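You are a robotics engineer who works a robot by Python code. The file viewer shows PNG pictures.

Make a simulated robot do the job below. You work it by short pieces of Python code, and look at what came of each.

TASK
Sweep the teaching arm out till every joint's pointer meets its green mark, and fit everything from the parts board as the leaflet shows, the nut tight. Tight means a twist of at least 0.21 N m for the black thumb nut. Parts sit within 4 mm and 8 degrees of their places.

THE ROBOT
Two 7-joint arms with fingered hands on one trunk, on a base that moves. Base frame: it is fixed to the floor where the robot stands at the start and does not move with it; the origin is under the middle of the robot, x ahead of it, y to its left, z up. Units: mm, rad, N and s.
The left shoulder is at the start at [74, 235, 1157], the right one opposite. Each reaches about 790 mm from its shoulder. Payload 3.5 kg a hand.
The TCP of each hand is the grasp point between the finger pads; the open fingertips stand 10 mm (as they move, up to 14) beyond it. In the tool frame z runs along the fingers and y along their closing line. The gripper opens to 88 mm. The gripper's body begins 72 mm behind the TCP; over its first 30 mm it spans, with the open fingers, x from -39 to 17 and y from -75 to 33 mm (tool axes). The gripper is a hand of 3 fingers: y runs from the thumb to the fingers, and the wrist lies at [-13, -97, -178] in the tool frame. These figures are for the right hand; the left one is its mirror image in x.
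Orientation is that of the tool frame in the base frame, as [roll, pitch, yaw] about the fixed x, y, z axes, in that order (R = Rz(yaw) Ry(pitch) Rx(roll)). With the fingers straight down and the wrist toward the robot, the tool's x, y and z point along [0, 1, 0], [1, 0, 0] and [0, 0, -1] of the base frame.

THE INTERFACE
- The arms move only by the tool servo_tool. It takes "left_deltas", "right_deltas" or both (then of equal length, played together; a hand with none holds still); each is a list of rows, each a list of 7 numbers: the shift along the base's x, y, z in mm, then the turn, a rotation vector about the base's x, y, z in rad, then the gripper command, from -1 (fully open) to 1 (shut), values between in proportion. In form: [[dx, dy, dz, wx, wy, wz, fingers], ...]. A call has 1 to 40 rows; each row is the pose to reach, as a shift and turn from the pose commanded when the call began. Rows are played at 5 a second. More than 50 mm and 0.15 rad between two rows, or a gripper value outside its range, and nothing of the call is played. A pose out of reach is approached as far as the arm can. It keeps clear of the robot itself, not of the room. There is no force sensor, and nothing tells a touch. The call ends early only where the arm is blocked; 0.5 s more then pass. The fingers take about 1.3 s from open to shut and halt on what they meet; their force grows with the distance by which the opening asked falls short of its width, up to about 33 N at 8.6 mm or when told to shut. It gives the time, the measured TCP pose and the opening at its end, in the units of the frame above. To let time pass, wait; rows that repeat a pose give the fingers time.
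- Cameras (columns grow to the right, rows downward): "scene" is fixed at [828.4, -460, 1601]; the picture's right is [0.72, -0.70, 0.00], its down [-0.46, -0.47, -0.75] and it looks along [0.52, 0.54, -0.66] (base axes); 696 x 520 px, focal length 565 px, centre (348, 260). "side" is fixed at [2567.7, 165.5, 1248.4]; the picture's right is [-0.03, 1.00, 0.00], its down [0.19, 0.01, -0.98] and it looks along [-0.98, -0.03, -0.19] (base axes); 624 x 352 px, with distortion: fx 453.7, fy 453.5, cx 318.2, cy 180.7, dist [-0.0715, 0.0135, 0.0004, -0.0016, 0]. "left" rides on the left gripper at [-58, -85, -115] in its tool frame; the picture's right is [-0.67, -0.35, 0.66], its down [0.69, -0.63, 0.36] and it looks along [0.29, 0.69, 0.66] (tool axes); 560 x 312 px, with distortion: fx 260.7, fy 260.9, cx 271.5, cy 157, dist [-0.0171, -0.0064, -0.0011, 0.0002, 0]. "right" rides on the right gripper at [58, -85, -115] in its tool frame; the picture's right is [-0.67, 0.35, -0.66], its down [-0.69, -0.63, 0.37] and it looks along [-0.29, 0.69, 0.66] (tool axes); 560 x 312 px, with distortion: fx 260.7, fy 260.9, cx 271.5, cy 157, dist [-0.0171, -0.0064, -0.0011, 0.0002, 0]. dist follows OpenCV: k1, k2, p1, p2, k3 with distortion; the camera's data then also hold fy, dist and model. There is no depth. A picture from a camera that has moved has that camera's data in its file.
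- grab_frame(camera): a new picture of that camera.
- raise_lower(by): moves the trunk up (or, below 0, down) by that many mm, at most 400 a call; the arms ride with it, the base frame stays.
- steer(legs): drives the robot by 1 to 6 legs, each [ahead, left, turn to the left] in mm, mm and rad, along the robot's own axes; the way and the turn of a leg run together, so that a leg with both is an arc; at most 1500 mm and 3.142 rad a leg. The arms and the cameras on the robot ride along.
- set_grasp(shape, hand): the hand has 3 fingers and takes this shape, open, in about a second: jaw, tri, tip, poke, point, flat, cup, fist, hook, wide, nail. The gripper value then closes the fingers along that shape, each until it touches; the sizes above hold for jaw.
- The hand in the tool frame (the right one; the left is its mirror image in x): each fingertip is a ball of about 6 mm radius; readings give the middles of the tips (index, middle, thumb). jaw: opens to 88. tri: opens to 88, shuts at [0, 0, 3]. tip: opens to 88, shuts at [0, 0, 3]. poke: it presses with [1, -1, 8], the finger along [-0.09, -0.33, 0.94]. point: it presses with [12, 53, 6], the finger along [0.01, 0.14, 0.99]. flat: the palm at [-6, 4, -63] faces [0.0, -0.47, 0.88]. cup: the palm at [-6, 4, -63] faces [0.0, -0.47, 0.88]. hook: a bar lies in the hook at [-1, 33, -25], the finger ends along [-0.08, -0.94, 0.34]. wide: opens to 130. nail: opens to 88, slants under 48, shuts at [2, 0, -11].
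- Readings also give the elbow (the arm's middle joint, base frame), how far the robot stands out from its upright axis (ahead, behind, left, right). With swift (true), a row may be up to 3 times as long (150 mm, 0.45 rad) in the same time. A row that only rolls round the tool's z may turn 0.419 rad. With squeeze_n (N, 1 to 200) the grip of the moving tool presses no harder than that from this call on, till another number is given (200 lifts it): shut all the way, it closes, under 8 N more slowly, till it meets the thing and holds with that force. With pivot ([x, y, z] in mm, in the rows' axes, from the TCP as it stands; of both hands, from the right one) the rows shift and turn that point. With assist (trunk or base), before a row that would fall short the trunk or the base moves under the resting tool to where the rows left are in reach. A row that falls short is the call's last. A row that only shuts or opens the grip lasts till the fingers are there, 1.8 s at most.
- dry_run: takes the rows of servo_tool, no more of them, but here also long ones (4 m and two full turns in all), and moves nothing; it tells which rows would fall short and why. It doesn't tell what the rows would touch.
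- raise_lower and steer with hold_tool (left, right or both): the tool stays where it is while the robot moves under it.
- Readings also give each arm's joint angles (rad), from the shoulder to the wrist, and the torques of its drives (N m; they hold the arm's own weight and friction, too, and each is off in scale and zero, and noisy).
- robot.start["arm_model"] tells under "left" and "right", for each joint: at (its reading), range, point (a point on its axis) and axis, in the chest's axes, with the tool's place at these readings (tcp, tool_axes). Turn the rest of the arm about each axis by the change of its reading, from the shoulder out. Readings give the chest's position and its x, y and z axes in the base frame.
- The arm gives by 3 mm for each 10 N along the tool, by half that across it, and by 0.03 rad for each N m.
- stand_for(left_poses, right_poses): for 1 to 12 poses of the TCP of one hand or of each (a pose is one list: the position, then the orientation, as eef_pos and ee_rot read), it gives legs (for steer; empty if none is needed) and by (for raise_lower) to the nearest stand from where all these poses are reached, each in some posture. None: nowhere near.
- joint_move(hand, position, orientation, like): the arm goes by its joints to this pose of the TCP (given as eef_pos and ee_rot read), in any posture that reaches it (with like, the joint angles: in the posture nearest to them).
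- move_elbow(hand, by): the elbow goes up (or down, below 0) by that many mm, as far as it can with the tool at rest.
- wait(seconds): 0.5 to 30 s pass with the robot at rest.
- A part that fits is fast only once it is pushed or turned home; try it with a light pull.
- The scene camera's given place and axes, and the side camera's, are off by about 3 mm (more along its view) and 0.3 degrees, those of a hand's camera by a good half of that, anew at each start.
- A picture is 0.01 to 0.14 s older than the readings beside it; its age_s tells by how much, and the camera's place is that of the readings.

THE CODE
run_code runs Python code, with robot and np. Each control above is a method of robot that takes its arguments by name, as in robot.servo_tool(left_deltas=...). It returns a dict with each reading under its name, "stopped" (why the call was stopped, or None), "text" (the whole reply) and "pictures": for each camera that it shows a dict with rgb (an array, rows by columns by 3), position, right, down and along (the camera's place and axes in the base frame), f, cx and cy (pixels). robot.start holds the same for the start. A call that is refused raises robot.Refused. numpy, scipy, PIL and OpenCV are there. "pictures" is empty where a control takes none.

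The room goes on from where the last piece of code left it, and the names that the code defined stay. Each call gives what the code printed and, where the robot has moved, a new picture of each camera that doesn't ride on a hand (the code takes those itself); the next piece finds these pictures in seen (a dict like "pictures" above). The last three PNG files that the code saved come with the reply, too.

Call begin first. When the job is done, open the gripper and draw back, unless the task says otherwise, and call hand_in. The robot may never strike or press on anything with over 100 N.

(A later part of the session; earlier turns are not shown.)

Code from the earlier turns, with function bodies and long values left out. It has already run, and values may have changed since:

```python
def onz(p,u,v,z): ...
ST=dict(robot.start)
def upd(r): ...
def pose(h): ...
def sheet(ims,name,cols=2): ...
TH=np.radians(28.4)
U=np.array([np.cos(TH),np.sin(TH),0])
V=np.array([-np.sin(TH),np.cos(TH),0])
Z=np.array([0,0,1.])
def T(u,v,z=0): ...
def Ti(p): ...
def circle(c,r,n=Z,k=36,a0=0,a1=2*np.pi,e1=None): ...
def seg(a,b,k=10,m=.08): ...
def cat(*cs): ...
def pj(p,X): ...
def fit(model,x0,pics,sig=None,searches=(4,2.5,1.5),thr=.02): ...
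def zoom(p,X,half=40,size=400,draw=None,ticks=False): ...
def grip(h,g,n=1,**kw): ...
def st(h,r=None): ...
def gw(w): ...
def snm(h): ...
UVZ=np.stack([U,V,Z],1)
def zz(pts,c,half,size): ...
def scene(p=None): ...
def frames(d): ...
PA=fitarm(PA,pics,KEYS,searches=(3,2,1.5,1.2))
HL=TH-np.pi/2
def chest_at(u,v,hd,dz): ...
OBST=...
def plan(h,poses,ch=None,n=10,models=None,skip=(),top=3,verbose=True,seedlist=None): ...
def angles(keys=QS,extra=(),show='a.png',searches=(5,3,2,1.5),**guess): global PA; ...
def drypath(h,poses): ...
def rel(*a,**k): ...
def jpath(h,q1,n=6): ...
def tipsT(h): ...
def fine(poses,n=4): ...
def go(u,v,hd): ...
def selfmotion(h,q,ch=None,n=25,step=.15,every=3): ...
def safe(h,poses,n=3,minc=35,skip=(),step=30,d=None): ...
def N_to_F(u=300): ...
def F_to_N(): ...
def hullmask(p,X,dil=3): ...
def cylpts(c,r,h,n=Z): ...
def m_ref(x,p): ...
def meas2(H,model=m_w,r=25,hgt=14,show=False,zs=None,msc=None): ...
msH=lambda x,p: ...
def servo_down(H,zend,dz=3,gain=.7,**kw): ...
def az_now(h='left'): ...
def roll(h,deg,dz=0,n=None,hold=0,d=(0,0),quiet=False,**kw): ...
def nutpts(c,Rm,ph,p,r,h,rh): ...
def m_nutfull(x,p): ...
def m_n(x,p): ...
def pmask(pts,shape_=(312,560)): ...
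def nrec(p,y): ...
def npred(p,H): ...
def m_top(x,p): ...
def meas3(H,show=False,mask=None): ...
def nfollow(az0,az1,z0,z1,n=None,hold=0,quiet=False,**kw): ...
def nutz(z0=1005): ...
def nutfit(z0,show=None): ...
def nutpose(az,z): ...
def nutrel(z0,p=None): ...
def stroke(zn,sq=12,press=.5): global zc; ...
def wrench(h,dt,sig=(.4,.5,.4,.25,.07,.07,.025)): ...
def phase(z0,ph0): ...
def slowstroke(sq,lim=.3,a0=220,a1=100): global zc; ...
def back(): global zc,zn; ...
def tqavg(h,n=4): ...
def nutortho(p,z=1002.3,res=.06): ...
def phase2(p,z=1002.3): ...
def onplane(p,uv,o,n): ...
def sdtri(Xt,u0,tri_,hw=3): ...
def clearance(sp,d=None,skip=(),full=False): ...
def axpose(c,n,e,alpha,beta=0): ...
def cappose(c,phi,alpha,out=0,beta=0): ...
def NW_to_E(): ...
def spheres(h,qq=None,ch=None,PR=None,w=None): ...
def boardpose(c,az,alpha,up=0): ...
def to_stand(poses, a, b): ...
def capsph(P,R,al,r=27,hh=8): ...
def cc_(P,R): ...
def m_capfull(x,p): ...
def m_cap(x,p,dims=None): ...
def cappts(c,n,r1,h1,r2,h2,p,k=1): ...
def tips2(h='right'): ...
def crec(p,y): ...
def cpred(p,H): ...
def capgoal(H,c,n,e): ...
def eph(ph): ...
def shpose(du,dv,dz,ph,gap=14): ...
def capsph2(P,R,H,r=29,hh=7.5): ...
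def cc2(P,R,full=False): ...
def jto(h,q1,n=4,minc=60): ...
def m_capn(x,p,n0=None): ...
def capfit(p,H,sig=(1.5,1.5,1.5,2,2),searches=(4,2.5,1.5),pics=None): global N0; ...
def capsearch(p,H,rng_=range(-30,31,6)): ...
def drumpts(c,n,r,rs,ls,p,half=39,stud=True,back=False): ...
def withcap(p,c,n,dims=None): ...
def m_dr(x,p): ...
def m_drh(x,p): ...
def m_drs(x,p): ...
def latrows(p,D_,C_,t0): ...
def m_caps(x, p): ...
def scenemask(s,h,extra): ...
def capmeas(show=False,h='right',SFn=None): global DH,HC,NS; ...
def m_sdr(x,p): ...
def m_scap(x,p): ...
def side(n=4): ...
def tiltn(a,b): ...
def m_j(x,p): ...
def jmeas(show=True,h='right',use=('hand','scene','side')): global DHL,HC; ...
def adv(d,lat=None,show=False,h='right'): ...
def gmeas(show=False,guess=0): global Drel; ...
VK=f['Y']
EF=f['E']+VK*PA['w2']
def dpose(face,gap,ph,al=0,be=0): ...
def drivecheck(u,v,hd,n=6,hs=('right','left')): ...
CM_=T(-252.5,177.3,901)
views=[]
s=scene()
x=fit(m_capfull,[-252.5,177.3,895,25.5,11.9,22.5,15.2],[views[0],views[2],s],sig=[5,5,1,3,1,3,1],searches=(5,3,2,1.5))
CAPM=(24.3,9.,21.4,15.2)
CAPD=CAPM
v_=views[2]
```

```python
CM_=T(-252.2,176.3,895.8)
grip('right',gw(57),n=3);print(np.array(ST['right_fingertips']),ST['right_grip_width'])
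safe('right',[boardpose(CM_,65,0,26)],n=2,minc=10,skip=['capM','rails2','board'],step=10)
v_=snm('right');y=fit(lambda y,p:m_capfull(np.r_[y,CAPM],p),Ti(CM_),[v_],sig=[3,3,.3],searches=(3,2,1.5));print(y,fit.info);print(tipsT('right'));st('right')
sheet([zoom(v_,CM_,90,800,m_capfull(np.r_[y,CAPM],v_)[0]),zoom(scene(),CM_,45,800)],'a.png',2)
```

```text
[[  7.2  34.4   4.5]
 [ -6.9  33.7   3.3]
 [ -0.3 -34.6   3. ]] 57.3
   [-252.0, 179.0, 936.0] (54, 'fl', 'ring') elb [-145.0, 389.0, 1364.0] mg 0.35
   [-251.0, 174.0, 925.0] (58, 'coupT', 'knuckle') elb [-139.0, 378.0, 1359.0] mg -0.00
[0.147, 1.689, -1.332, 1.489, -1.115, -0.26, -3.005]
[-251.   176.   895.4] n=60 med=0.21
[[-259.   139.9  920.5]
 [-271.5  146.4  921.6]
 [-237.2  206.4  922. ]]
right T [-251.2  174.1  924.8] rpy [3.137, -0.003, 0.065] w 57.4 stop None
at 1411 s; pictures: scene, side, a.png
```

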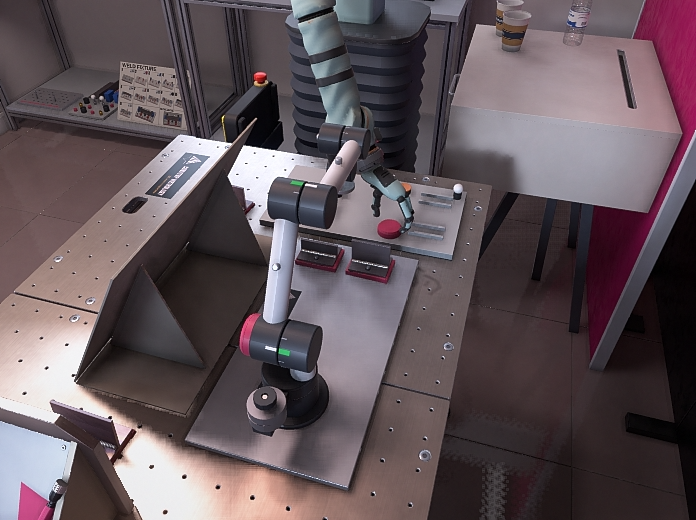

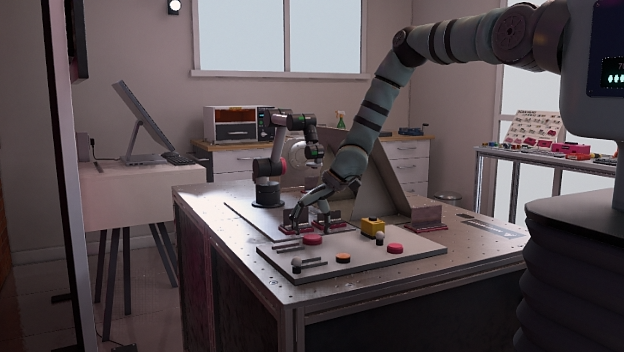

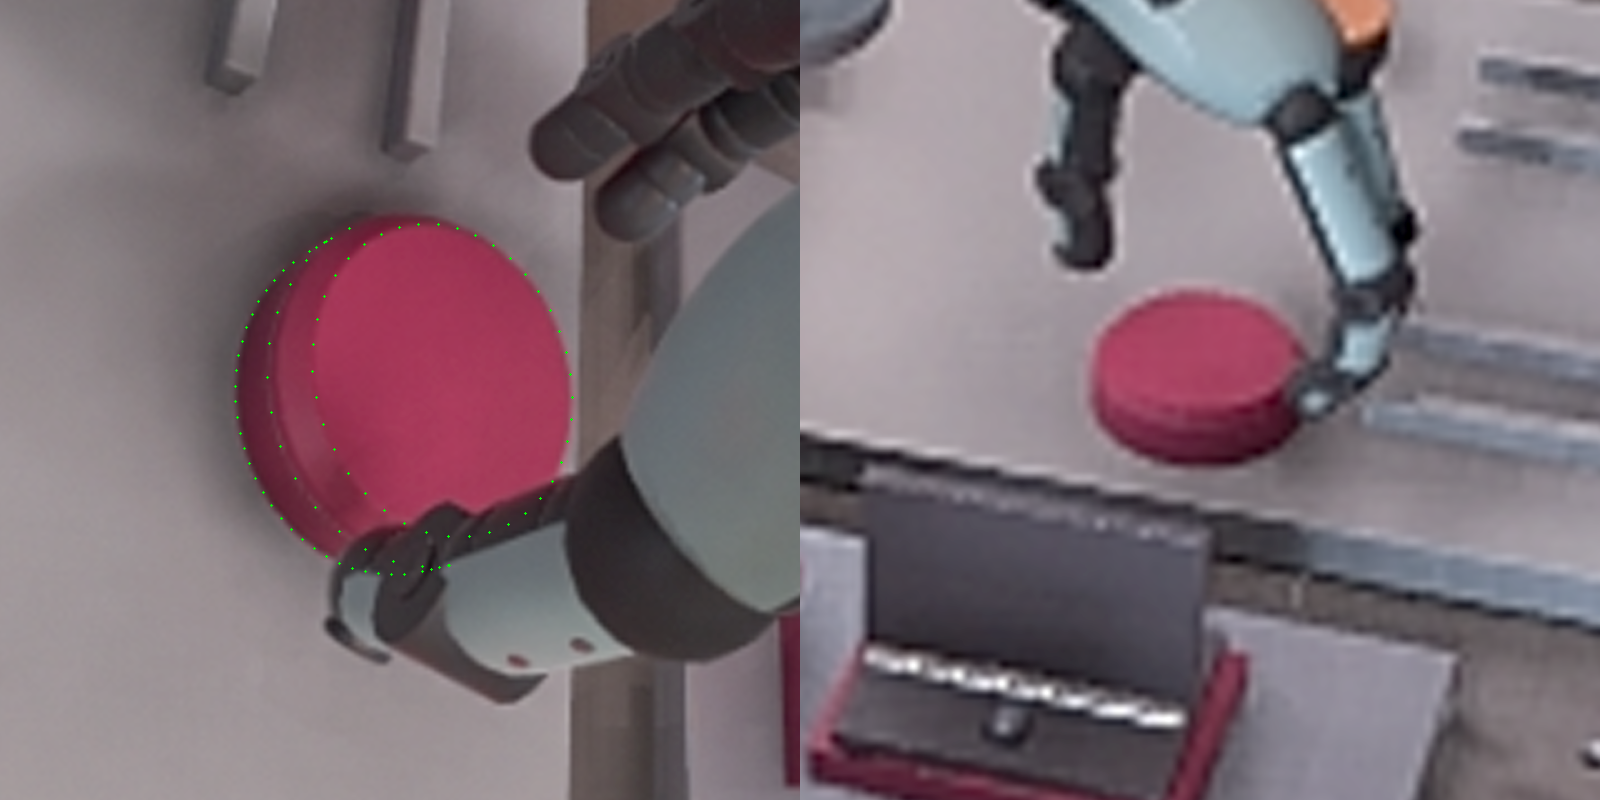

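```python
_=selfmotion('right',np.array(ST['right_joint angles']),n=12,every=2)
```

```text
-12 [1.13, 1.53, -2.67, 1.46, -1.02, -0.64, -2.56] mg -0.11 [-125.  290. 1374.] (51, 'capM', 'knuckle')
-10 [1.01, 1.6, -2.46, 1.47, -1.08, -0.55, -2.65] mg 0.11 [-131.  312. 1374.] (51, 'capM', 'knuckle')
-8 [0.85, 1.65, -2.23, 1.48, -1.11, -0.47, -2.73] mg 0.28 [-135.  330. 1372.] (51, 'capM', 'knuckle')
-6 [0.68, 1.68, -2.01, 1.49, -1.13, -0.41, -2.79] mg 0.21 [-138.  344. 1369.] (51, 'capM', 'knuckle')
-4 [0.5, 1.69, -1.78, 1.49, -1.14, -0.36, -2.86] mg 0.14 [-139.  356. 1366.] (51, 'capM', 'knuckle')
-2 [0.32, 1.69, -1.55, 1.49, -1.13, -0.31, -2.93] mg 0.08 [-140.  367. 1363.] (51, 'capM', 'knuckle')
0 [0.15, 1.69, -1.33, 1.49, -1.12, -0.26, -3.0] mg -0.00 [-141.  378. 1359.] (51, 'capM', 'knuckle')
2 [-0.02, 1.67, -1.12, 1.48, -1.08, -0.21, -3.11] mg -0.11 [-142.  390. 1354.] (51, 'capM', 'knuckle')
4 [-0.16, 1.65, -0.93, 1.48, -1.0, -0.16, -3.26] mg -0.26 [-142.  401. 1348.] (51, 'capM', 'knuckle')
6 [-0.26, 1.62, -0.79, 1.47, -0.86, -0.12, -3.45] mg -0.45 [-142.  410. 1343.] (51, 'capM', 'knuckle')
8 [-0.32, 1.6, -0.7, 1.47, -0.69, -0.1, -3.67] mg -0.67 [-141.  416. 1339.] (51, 'capM', 'knuckle')
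10 [-0.36, 1.59, -0.64, 1.47, -0.5, -0.08, -3.89] mg -0.88 [-141.  421. 1337.] (51, 'capM', 'knuckle')
12 [-0.38, 1.57, -0.6, 1.47, -0.3, -0.08, -4.11] mg -1.10 [-140.  424. 1334.] (51, 'capM', 'knuckle')
at 1411 s; pictures: none, as the robot has not moved
```

```python
upd(robot.move_elbow(hand='right',by=11));print(ST['right_joint angles']);st('right')
def boardfit(c0,dims,h='right'):
    v_=snm(h);y=fit(lambda y,p:m_capfull(np.r_[y,dims],p),Ti(c0),[v_],sig=[3,3,.3],searches=(3,2,1.5));rel_=(T(*y)-v_['P'])@UVZ;print('cap',y,fit.info,'cap-tcp',rel_.round(1));return v_,y,rel_
v_,y,d=boardfit(CM_,CAPM)
rel('right',(d[0],d[1],-10),n=3,hold=1);print(ST['right_joint angles'])
v_,y,d=boardfit(CM_,CAPM);print(tipsT('right'))
sheet([zoom(v_,CM_,90,800,m_capfull(np.r_[y,CAPM],v_)[0]),zoom(scene(),CM_,45,800)],'a.png',2)
```

```text
[0.431, 1.676, -1.695, 1.473, -1.136, -0.344, -2.88]
right T [-251.1  174.2  924.5] rpy [3.137, -0.001, 0.065] w 57.4 stop None
cap [-251.1  176.   895.6] n=57 med=0.19 cap-tcp [ -0.3   1.2 -29.5]
right T [-252.1  175.5  915.7] rpy [3.137, -0.003, 0.065] w 57.4 stop None
[0.415, 1.642, -1.691, 1.438, -1.145, -0.358, -2.859]
cap [-252.8  176.   895.9] n=53 med=0.24 cap-tcp [ -0.5   0.  -20.2]
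[[-259.9  141.2  911.4]
 [-272.4  147.7  912.5]
 [-238.1  207.8  912.9]]
at 1413 s; pictures: scene, side, a.png
```

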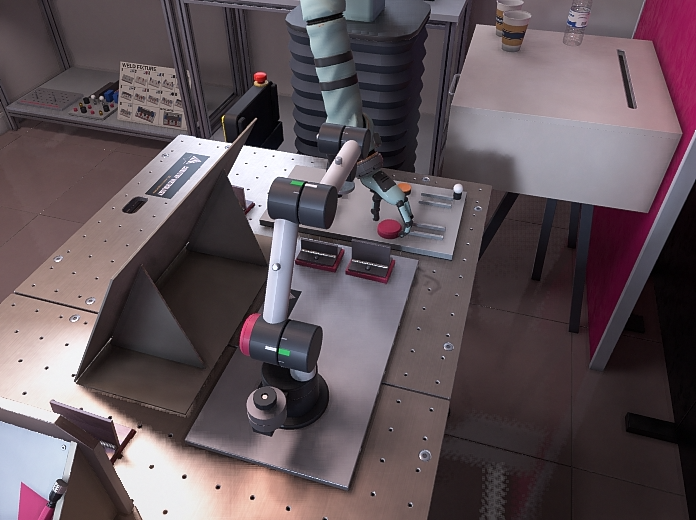

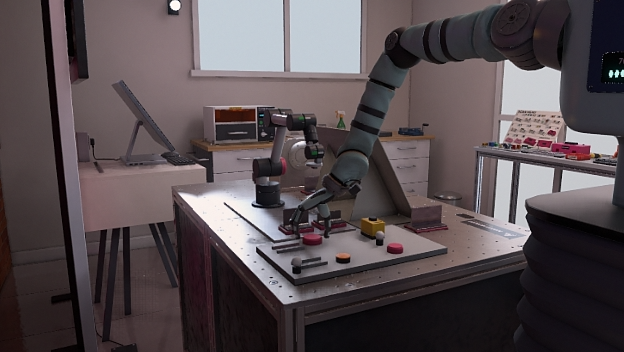

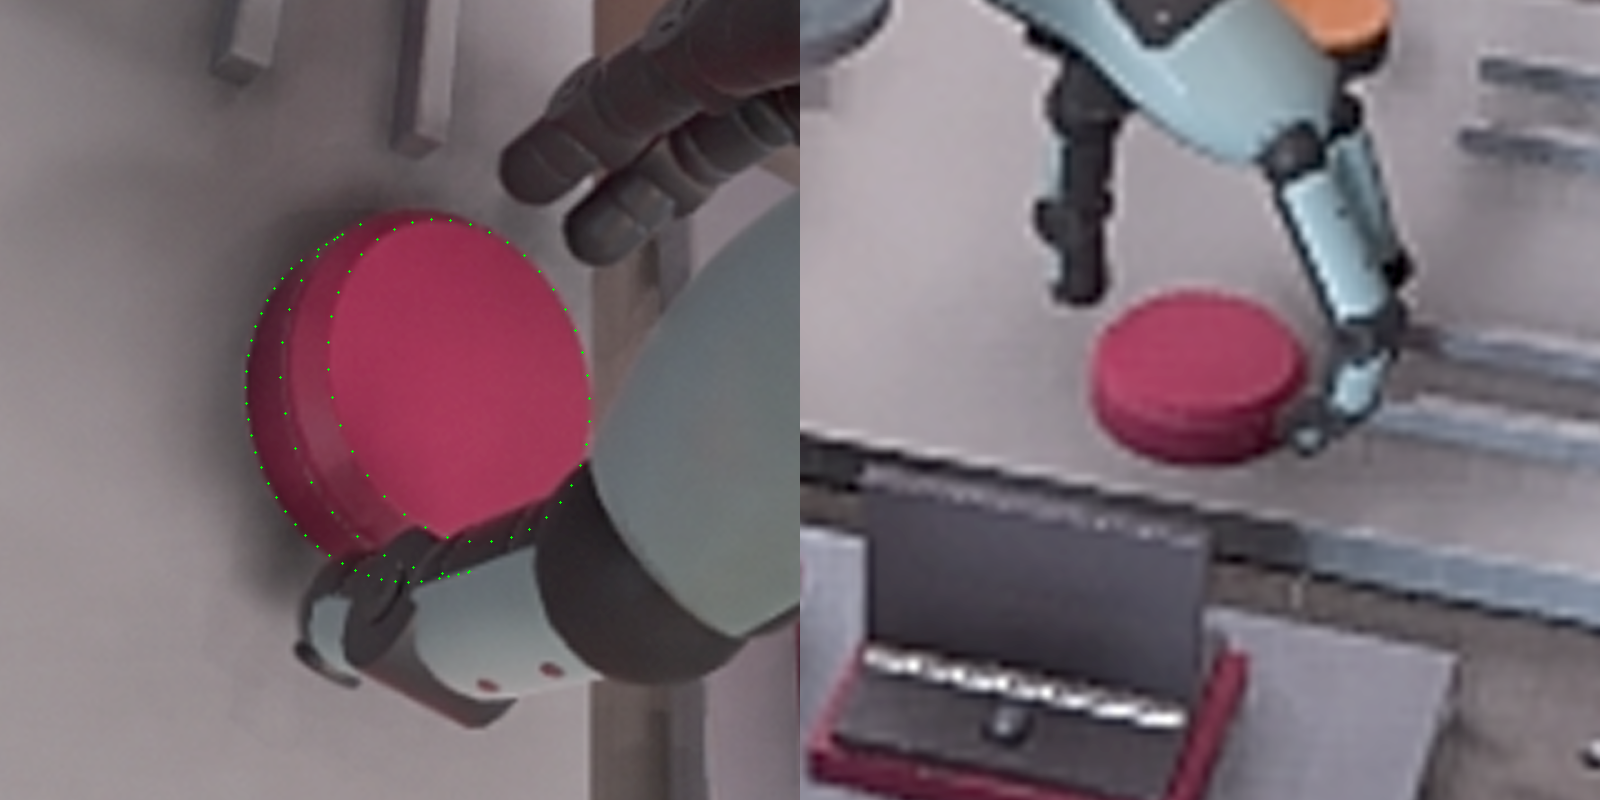

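```python
rel('right',(-.4,0,-9.8),n=4,hold=1);v_,y,d=boardfit(CM_,CAPM);print(tipsT('right'))
grip('right',1,n=6,squeeze_n=12);st('right');print(np.array(ST['right_fingertips']))
va=snm('right')
rel('right',(0,0,16),n=4);vb=snm('right');print(np.array(ST['right_fingertips']))
cpx=pj(va,CM_+Z*8)[0]
sheet([zoom(v_,cpx,70,640),zoom(va,cpx,70,640),zoom(vb,cpx,70,640)],'a.png',3)
```

```text
right T [-253.3  177.3  905.2] rpy [3.137, -0.003, 0.066] w 57.4 stop None
cap [-252.5  176.8  895.7] n=47 med=0.25 cap-tcp [  0.5  -0.2 -10.5]
[[-261.   143.   900.9]
 [-273.6  149.5  902. ]
 [-239.3  209.6  902.4]]
right T [-253.4  177.2  905.3] rpy [3.137, -0.003, 0.066] w 40.2 stop None
[[  6.9  24.9   2.8]
 [ -6.7  25.4   3.1]
 [  0.3 -27.8   1.8]]
right T [-252.5  176.4  922.6] rpy [3.137, -0.001, 0.066] w 40.1 stop None
[[  6.9  24.9   2.8]
 [ -7.3  24.6   2.8]
 [  0.3 -27.8   1.8]]
at 1417 s; pictures: scene, side, a.png
```

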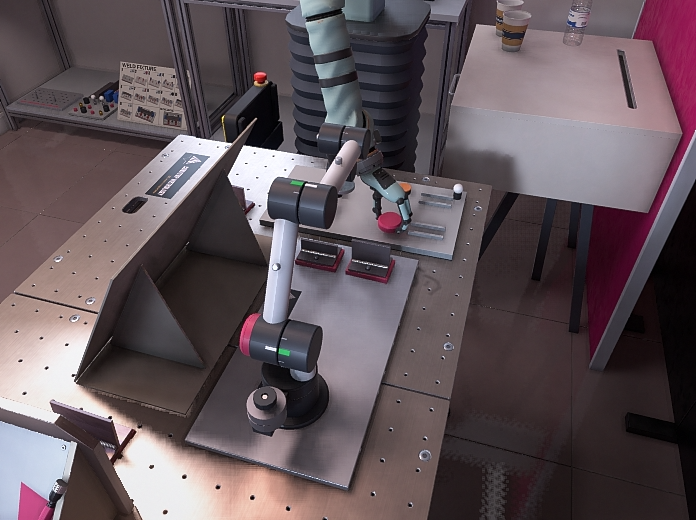

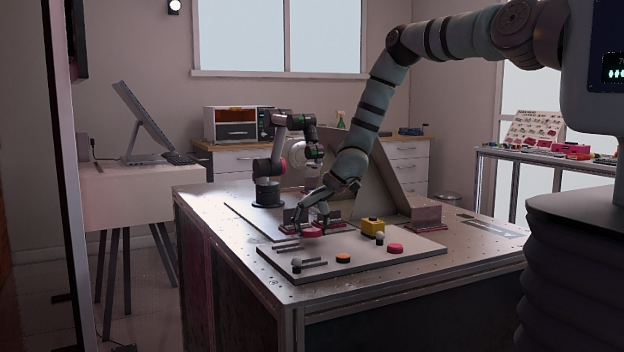

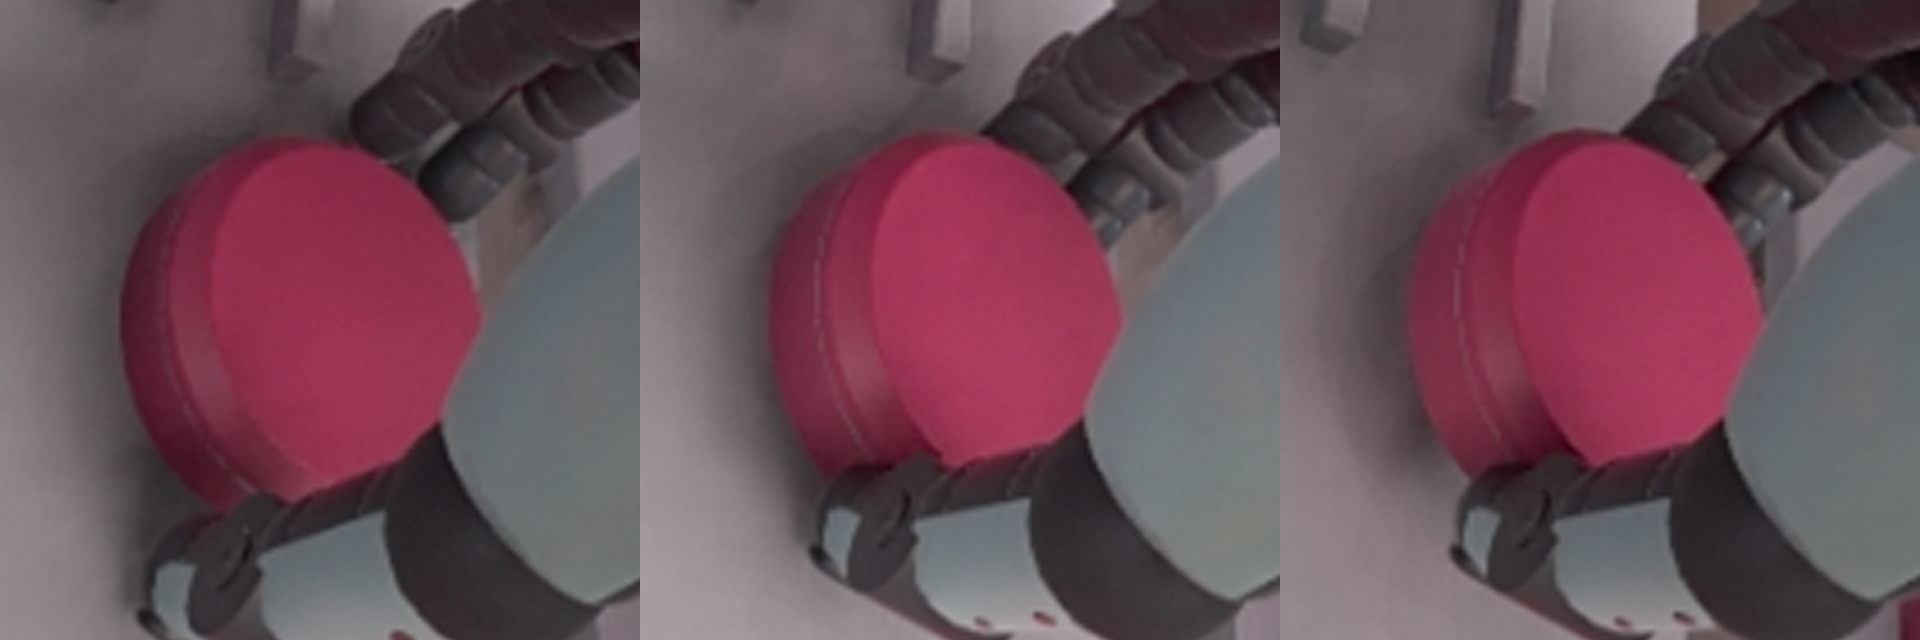

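```python
del OBST['capM']
CM=pmask(zz([(160,520),(190,460),(290,440),(330,452),(395,430),(432,408),(470,305),(515,240),(640,140),(640,640),(190,640)],cpx,70,640))
def cappts(c,n,r1,h1,r2,h2,p,k=1):
    w=p['position']-c;hc=w@n;w=w-n*hc;d=np.linalg.norm(w);w/=d;al=np.arccos(min(r1/d,.999));out=[]
    out.append(circle(c+n*h2,r2,n,40,e1=w) if hc>h2 else circle(c+n*h2,r2,n,40,-al+.1,al,w))
    out.append(circle(c,r1,n,30,-al+.1,al,w) if hc>0 else circle(c,r1,n,30,e1=w))
    e2=np.cross(n,w)
    for s in(1,-1): o=r1*(np.cos(al)*w+s*np.sin(al)*e2);out.append(seg(c+o,c+o+n*h1,4,.15))
    return cat(*out)
vb['mask']=CM
HC=(vb['R'].T@(vb['P']-Z*9-vb['P']),vb['R'].T@Z)
for k in range(2):
    x,n,HC=capfit(vb,HC,sig=(3,3,3,8,8),searches=(5,3,2,1.5));print(x,n@UVZ,fit.info,HC)
sheet([zoom(vb,cpx,70,800,m_capn(x,vb)[0])],'a.png',1)
```

```text
[-250.6  176.6  913.6    0.3    4.8] [-0.1  0.   1. ] n=48 med=0.15 (array([ 1.4, -1. ,  8.2]), array([-0.1,  0. , -1. ]))
[-250.5  176.6  913.6   -0.     0. ] [-0.1  0.   1. ] n=48 med=0.15 (array([ 1.5, -1.1,  8.1]), array([-0.1,  0. , -1. ]))
at 1417 s; pictures: a.png
```

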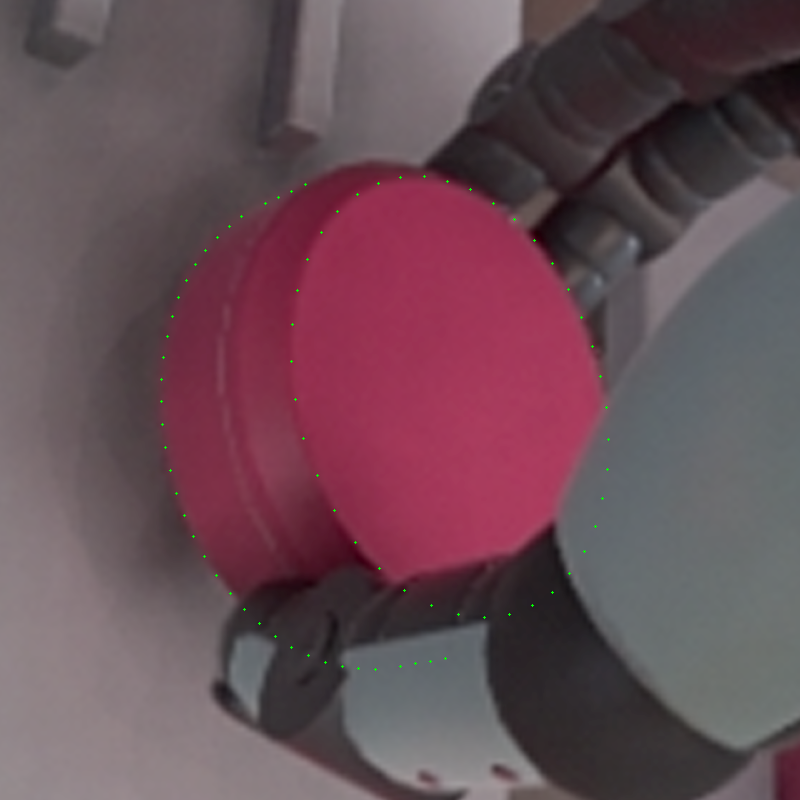

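```python
safe('right',[boardpose(CM_+U*10,72,0,90),boardpose(CM_+U*20,78,0,190)],n=2,minc=20,skip=['board','rails2'],step=20)
def gpose(face,gap,ph,du=0,dz=0,H=None): return capgoal(HC if H is None else H,face+VK*gap+U*du+Z*dz,VK,eph(ph))
sl=[np.array(a) for a in ([-0.12,1.95,-1.78,1.35,-0.83,-1.62,0.35],[1.39,2.1,-1.94,1.83,1.09,-1.28,-0.72],[0.5,2.0,-1.8,1.6,0,-1.2,-0.5],[1.39,2.1,-1.94,1.83,-2.05,1.28,2.42])]
for u0 in (-900,-828,-740):
  for v0 in (1080,1150):
    for ph in (90,120):
        print(u0,v0,ph,end=' ');plan('right',[gpose(EF,16,ph,0,60),gpose(EF,16,ph),gpose(EF,0,ph)],chest_at(u0,v0,TH,200),models=[PA]*3,top=1,skip=['s2','el'],seedlist=sl)
```

```text
[-248.0, 178.0, 955.0] (63, 'j6', 'ring') elb [-137.0, 368.0, 1391.0] mg 0.18
   [-241.0, 175.0, 986.0] (69, 'j6', 'ring') elb [-132.0, 377.0, 1418.0] mg 0.31
   [-238.0, 176.0, 1043.0] (79, 'j6', 'body') elb [-122.0, 397.0, 1459.0] mg 0.55
   [-231.0, 175.0, 1088.0] (102, 'j6', 'body') elb [-105.0, 402.0, 1498.0] mg 0.42
[0.293, 2.149, -1.389, 1.796, -2.244, -0.271, -1.948]
-900 1080 90   margin 0.56 (24, 'leaflet', 'body') [1.28, 2.01, -1.62, 1.55, 1.31, -1.22, -1.12] -> [1.13, 1.9, -1.65, 1.45, 1.21, -1.05, -1.04] elbowT [-830.  556. 1447.]
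-900 1080 120   margin 0.73 (23, 'leaflet', 'body') [1.29, 1.84, -1.6, 1.38, 1.5, -1.67, -1.38] -> [1.13, 1.73, -1.6, 1.26, 1.44, -1.49, -1.38] elbowT [-782.  554. 1426.]
-900 1150 90   margin 0.67 (24, 'leaflet', 'body') [1.24, 1.89, -1.65, 1.19, 1.39, -0.99, -1.42] -> [1.07, 1.77, -1.66, 1.05, 1.37, -0.82, -1.39] elbowT [-800.  622. 1430.]
-900 1150 120   margin 0.75 (23, 'leaflet', 'body') [1.24, 1.71, -1.62, 0.97, 1.48, -1.42, -1.7] -> [1.07, 1.57, -1.59, 0.78, 1.48, -1.25, -1.74] elbowT [-750.  626. 1405.]
-828 1080 90   margin 0.35 (24, 'leaflet', 'body') [1.21, 2.21, -1.66, 1.73, 1.23, -1.09, -1.1] -> [1.07, 2.08, -1.73, 1.64, 1.08, -0.93, -0.96] elbowT [-812.  570. 1471.]
-828 1080 120   margin 0.51 (23, 'leaflet', 'body') [1.22, 2.05, -1.63, 1.61, 1.45, -1.57, -1.35] -> [1.07, 1.93, -1.66, 1.5, 1.37, -1.39, -1.31] elbowT [-769.  557. 1452.]
-828 1150 90   margin 0.47 (24, 'leaflet', 'body') [1.17, 2.09, -1.7, 1.39, 1.33, -0.87, -1.38] -> [1.01, 1.95, -1.75, 1.27, 1.24, -0.69, -1.27] elbowT [-781.  630. 1456.]
-828 1150 120   margin 0.63 (23, 'leaflet', 'body') [1.18, 1.94, -1.67, 1.25, 1.44, -1.33, -1.62] -> [1.02, 1.8, -1.68, 1.11, 1.43, -1.16, -1.61] elbowT [-740.  622. 1435.]
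-740 1080 90   margin 0.15 (24, 'leaflet', 'body') [0.91, 2.41, -1.66, 1.87, -2.48, 0.78, 1.71] -> [0.88, 2.25, -1.78, 1.78, -2.66, 0.71, 1.98] elbowT [-756.  604. 1517.]
-740 1080 120   margin 0.29 (23, 'leaflet', 'body') [0.82, 2.28, -1.51, 1.8, -2.48, 1.26, 1.1] -> [0.69, 2.13, -1.53, 1.7, -2.51, 1.15, 1.29] elbowT [-721.  585. 1502.]
-740 1150 90   margin 0.29 (24, 'leaflet', 'body') [0.99, 2.28, -1.75, 1.53, -2.23, 0.62, 1.48] -> [0.9, 2.11, -1.85, 1.42, -2.37, 0.48, 1.8] elbowT [-735.  651. 1490.]
-740 1150 120   margin 0.41 (23, 'leaflet', 'body') [1.08, 2.16, -1.73, 1.46, 1.37, -1.15, -1.61] -> [0.93, 2.0, -1.78, 1.33, 1.32, -0.97, -1.52] elbowT [-709.  636. 1467.]
at 1421 s; pictures: scene, side
```

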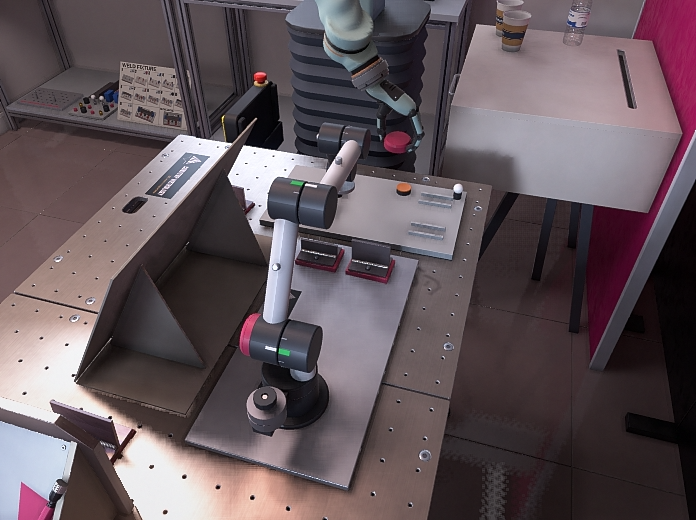

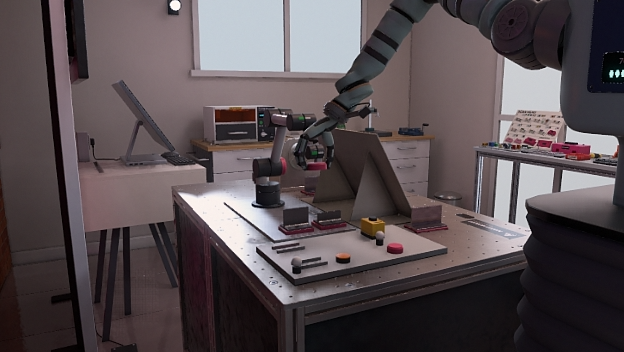

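```python
c=drivecheck(715,503,HL)
go(715,503,HL)
r=plan('right',[gpose(EF,20,120,0,90),gpose(EF,16,120),gpose(EF,0,120)],chest_at(-860,1120,TH,200),models=[PA]*3,top=1,skip=['s2','el'],seedlist=sl[1:2]);QE=r[0][2]
jpath('right',QE,8)
def holdchk(show=None,h='right'):
    global HC
    v=snm(h);v['mask']=CM;x,n,HC=capfit(v,HC,sig=(1.5,1.5,1.5,4,4),searches=(3,2,1.5));print('hold',HC[0].round(1).tolist(),'a %.1f b %.1f'%(np.degrees(np.arctan2(HC[1][0],-HC[1][2])),np.degrees(np.arcsin(HC[1][1]))),fit.info,'w',ST[h+'_grip_width'])
    if show: sheet([zoom(v,cpx,70,640,m_capn(x,v)[0])],show,1)
    return v,x
_=holdchk('a.png')
```

```text
[(102, 'j6', 'body'), (144, 'j6', 'body'), (160, 'mkA', 'tip'), (169, 'lenscap', 'tip'), (177, 'lenscap', 'tip'), (199, 'table', 'tip'), (209, 'table', 'tip')]
base [2201.3, 867.5, -1.076] T [716.5 506.7   0. ] None t 1423.2
  margin 0.62 (23, 'leaflet', 'body') [1.28, 1.94, -1.59, 1.35, 1.48, -1.57, -1.54] -> [1.08, 1.78, -1.65, 1.19, 1.42, -1.31, -1.5] elbowT [-772.  594. 1440.]
  tcp [  87.  273. 1091.] elb [ 211.  501. 1497.] (257, 'table', 'knuckle')
  tcp [  87.  199. 1143.] elb [ 207.  503. 1490.] (298, 'table', 'knuckle')
  tcp [  63.  140. 1217.] elb [ 204.  503. 1482.] (338, 'mkB', 'knuckle')
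  tcp [  17.  112. 1297.] elb [ 200.  501. 1475.] (372, 'wr', 'knuckle')
  tcp [ -41.  121. 1362.] elb [ 198.  497. 1469.] (346, 'wr', 'knuckle')
  tcp [ -95.  157. 1396.] elb [ 196.  492. 1464.] (322, 'wr', 'knuckle')
  tcp [-131.  203. 1393.] elb [ 194.  486. 1460.] (303, 'wr', 'knuckle')
  tcp [-138.  240. 1361.] elb [ 193.  479. 1458.] (298, 'leaflet', 'knuckle')
  tcp [-113.  253. 1316.] elb [ 193.  471. 1457.] (313, 'leaflet', 'knuckle')
hold [1.7, -1.0, 8.4] a -5.6 b 2.1 n=47 med=0.07 w 38.9
at 1423 s; pictures: scene, side, a.png
```

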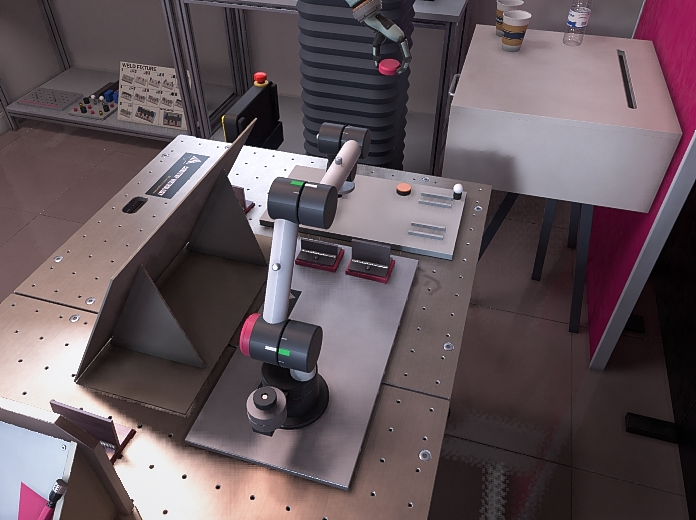

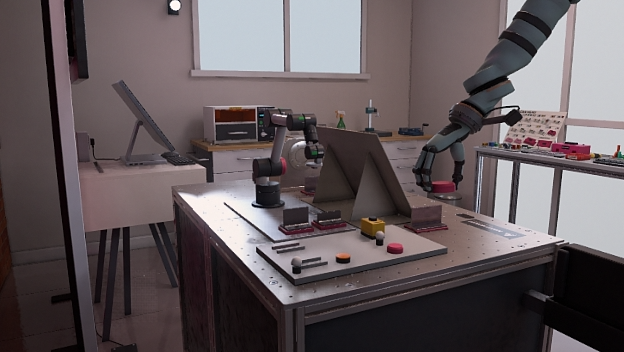

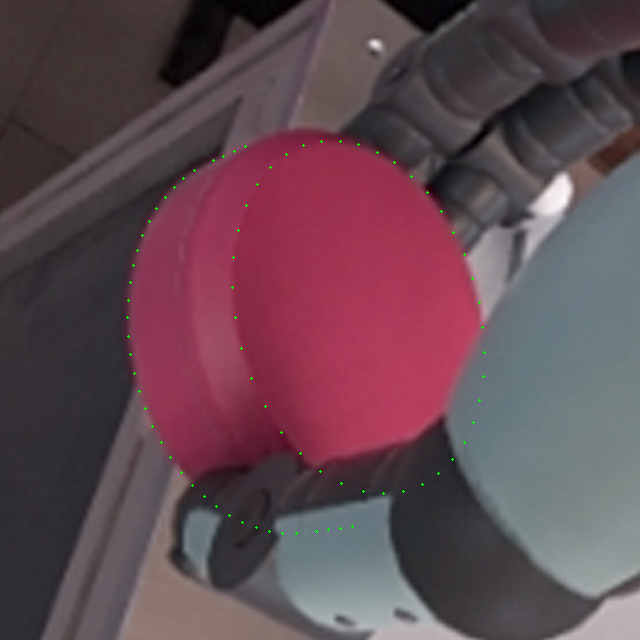

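```python
jto('right',QE,n=8)
_=holdchk()
go(720,1330,HL);go(720,1330,TH)
if drivecheck(-860,1330,TH,n=12)>60:
    go(-200,1330,TH);go(-860,1330,TH)
_=holdchk('a.png');st('right');print(ST['chest position'],ST['trunk travel left (down, up)'])
drivecheck(-860,1120,TH)
```

```text
right T [  87.2  197.5 1143.3] rpy [2.896, -0.346, 0.069] w 39.2 stop None
  q [0.415, 2.143, -1.421, 1.759, -1.761, -0.445, -1.911] elbow [ 207.  504. 1494.]
    (300, 'table', 'knuckle')
right T [  60.1  143.7 1217.3] rpy [2.65, -0.735, -0.058] w 38.4 stop None
  q [0.555, 2.124, -1.47, 1.702, -1.321, -0.616, -1.829] elbow [ 204.  501. 1486.]
    (342, 'mkB', 'knuckle')
right T [  12.4  119.7 1297.7] rpy [2.293, -1.121, -0.03] w 37.9 stop None
  q [0.658, 2.108, -1.484, 1.653, -0.853, -0.785, -1.768] elbow [ 201.  505. 1482.]
    (369, 'wr', 'knuckle')
right T [ -46.5  131.8 1363.3] rpy [1.041, -1.405, 0.913] w 38.4 stop None
  q [0.744, 2.089, -1.478, 1.6, -0.389, -0.946, -1.702] elbow [ 199.  501. 1478.]
    (344, 'wr', 'knuckle')
right T [-100.3  171.2 1397.8] rpy [-0.423, -1.188, 2.061] w 37.7 stop None
  q [0.815, 2.068, -1.463, 1.545, 0.075, -1.101, -1.639] elbow [ 198.  495. 1474.]
    (320, 'wr', 'knuckle')
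right T [-137.4  217.5 1394.7] rpy [-0.883, -0.872, 2.172] w 37.6 stop None
  q [0.878, 2.04, -1.431, 1.485, 0.55, -1.248, -1.59] elbow [ 195.  490. 1468.]
    (300, 'wr', 'knuckle')
right T [-143.2  251.6 1360. ] rpy [-1.266, -0.599, 2.169] w 38.3 stop None
  q [0.941, 2.007, -1.388, 1.422, 1.037, -1.398, -1.562] elbow [ 193.  482. 1465.]
    (288, 'leaflet', 'knuckle')
right T [-116.7  253.9 1313.4] rpy [-1.643, -0.381, 2.17] w 38.1 stop None
  q [1.005, 1.963, -1.33, 1.358, 1.501, -1.555, -1.546] elbow [ 190.  471. 1457.]
    (309, 'leaflet', 'knuckle')
hold [2.8, -0.0, 7.4] a -9.1 b 2.4 n=49 med=0.17 w 38.1
base [1815.0, 1582.6, -1.069] T [ 716.8 1319.5    0. ] None t 1437.5
base [1809.5, 1595.3, 0.507] T [ 718.  1333.2    0. ] None t 1441.9
[(877, 'table', 'arm'), (775, 'table', 'arm'), (682, 'table', 'arm'), (602, 'table', 'arm'), (541, 'table', 'arm'), (477, 'table', 'finger'), (413, 'table', 'finger'), (379, 'table', 'finger'), (266, 'leaflet', 'finger'), (175, 'leaflet', 'tip'), (148, 'leaflet', 'tip'), (148, 'leaflet', 'tip'), (149, 'leaflet', 'tip')]
base [1008.1, 1157.4, 0.488] T [-195.2 1329.2    0. ] None t 1447.7
base [423.7, 844.6, 0.493] T [-858. 1332.    0.] None t 1452.2
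hold [3.0, -0.6, 7.1] a -9.3 b 2.7 n=49 med=0.16 w 38.3
right T [-606.6  496.7 1314.3] rpy [-1.642, -0.38, -2.546] w 38.3 stop None
[402.6, 828.0, 1354.2] [-428.0, 27.0]
[(151, 'leaflet', 'tip'), (133, 'leaflet', 'tip'), (121, 'leaflet', 'finger'), (115, 'leaflet', 'finger'), (113, 'el', 'tip'), (88, 'el', 'tip'), (71, 'el', 'tip')]
at 1452 s; pictures: scene, side, a.png
```

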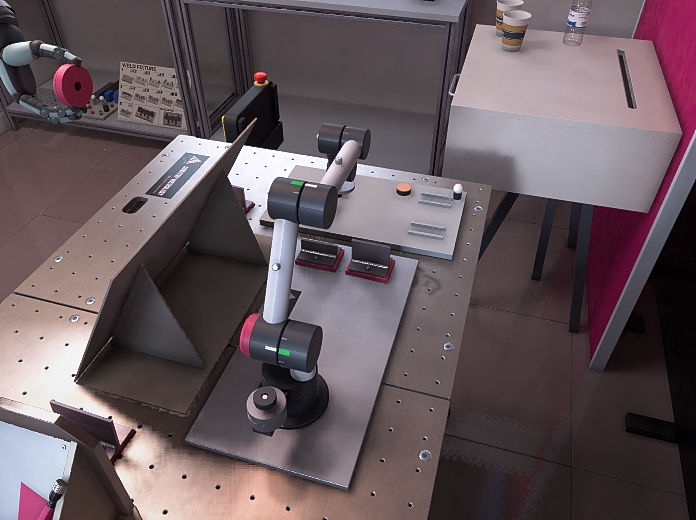

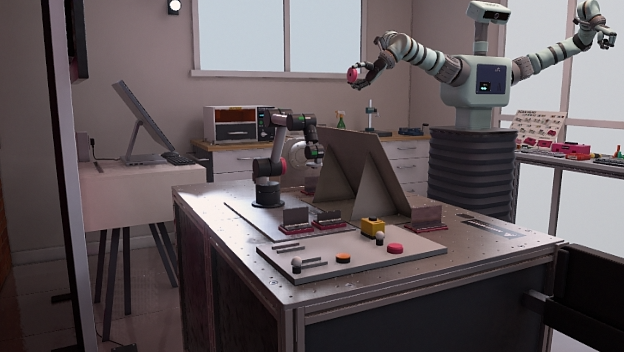

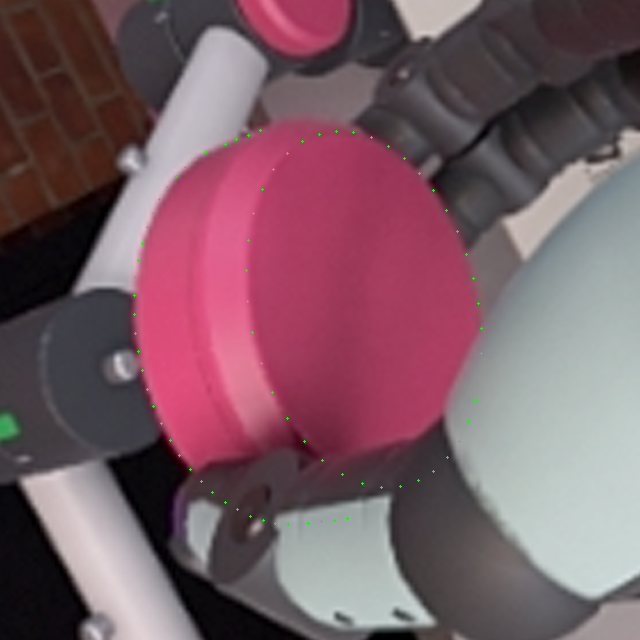

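```python
go(-860,1120,TH)
angles(['q1','q2','q3','q4'],show=None);f=frames(PA);VK=f['Y'];EF=f['E']+VK*PA['w2'];PB_=dict(PA);print(Ti(EF))
def capsp(P,R,H,dims):
    c=P+R@H[0];n=R@H[1];return [(x,4,'cap') for hh in (4,11) for x in circle(c+n*hh,dims[0]-4,n,16)[0]]
def cc3(P,R,skip=(),w=46): return clearance(spheres('right',PR=(P,R),w=w)+capsp(P,R,HC,CAPD),PA,skip,True)
path=[gpose(EF,22,120,0,dz) for dz in (80,50,25,0)]
for P,R in path: print(cc3(P,R))
print(drypath('right',fine([pose('right')]+path,3)))
```

```text
base [522.1, 654.7, 0.49] T [-861.8 1118.2    0. ] None t 1454.5
{'q1': 0.5, 'q2': 31.7, 'q3': 59.5, 'q4': 59.4, 'q5': 0, 'q6': 30} n=442 med=0.32
[-576.3  260.  1180.1]
[(30, 'el', 'tip'), (45, 's2', 'tip'), (50, 't1', 'tip'), (80, 't2', 'tip')]
[(21, 'el', 'tip'), (21, 's2', 'tip'), (30, 't1', 'tip'), (65, 'leaflet', 'body')]
[(14, 's2', 'cap'), (20, 'el', 'tip'), (25, 't1', 'cap'), (43, 'leaflet', 'body')]
[(18, 'el', 'tip'), (20, 's2', 'cap'), (22, 'leaflet', 'body'), (23, 't1', 'tip')]
every row is in reach
at 1455 s; pictures: scene, side
```

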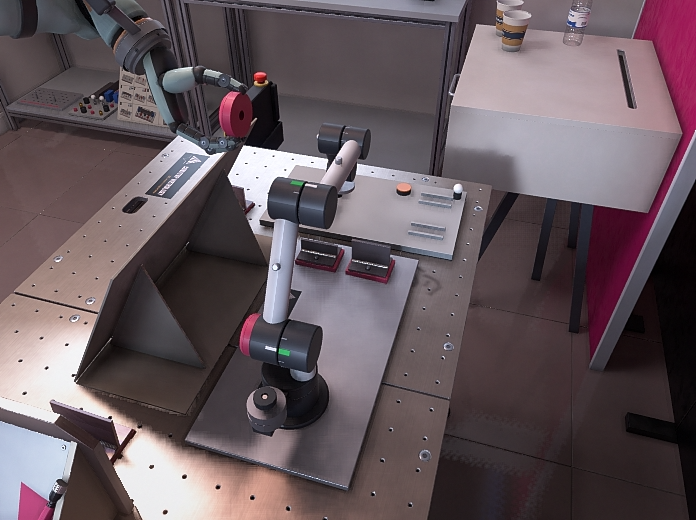

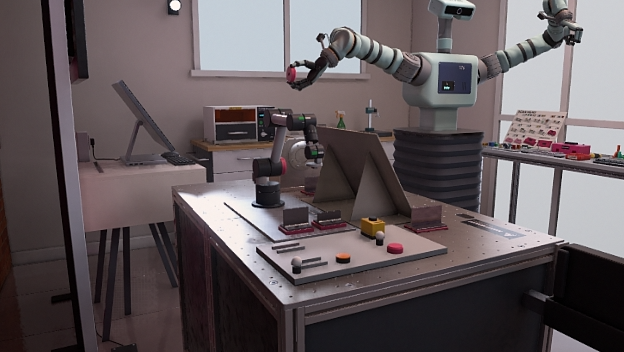

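```python
views=[]
for tg in path:
    safe('right',[tg],n=2,minc=12,skip=['s2'],step=10);v,x=holdchk();views.append((v,scene()))
sheet([zoom(v,cpx-[20,0],100,480) for v,s in views]+[zoom(s,EF+Z*20,55,480) for v,s in views],'a.png',4)
```

```text
[-593.0, 288.0, 1286.0] (88, 'el', 'knuckle') elb [-812.0, 591.0, 1447.0] mg 0.68
   [-576.0, 289.0, 1260.0] (74, 'el', 'knuckle') elb [-791.0, 589.0, 1431.0] mg 0.77
[0.967, 1.798, -1.346, 1.253, 1.477, -1.574, -1.611]
hold [2.8, -1.3, 6.8] a -7.5 b 2.1 n=47 med=0.14 w 38.4
   [-576.0, 290.0, 1242.0] (69, 'el', 'knuckle') elb [-787.0, 589.0, 1425.0] mg 0.78
   [-576.0, 288.0, 1231.0] (66, 'el', 'knuckle') elb [-782.0, 587.0, 1420.0] mg 0.80
[0.922, 1.763, -1.365, 1.237, 1.452, -1.51, -1.581]
hold [2.6, -0.8, 7.2] a -7.2 b 2.1 n=45 med=0.14 w 38.4
   [-576.0, 290.0, 1216.0] (55, 'leaflet', 'body') elb [-781.0, 590.0, 1414.0] mg 0.81
   [-573.0, 291.0, 1204.0] (44, 'leaflet', 'body') elb [-777.0, 588.0, 1410.0] mg 0.84
[0.883, 1.723, -1.384, 1.225, 1.417, -1.471, -1.539]
hold [2.8, -1.1, 6.8] a -7.2 b 2.1 n=46 med=0.16 w 38.4
   [-574.0, 289.0, 1192.0] (35, 'leaflet', 'body') elb [-774.0, 585.0, 1404.0] mg 0.86
   [-577.0, 288.0, 1179.0] (24, 'leaflet', 'body') elb [-774.0, 587.0, 1402.0] mg 0.87
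[0.838, 1.698, -1.4, 1.216, 1.386, -1.403, -1.518]
hold [2.8, -1.1, 6.6] a -7.1 b 2.2 n=47 med=0.11 w 38.4
at 1462 s; pictures: scene, side, a.png
```

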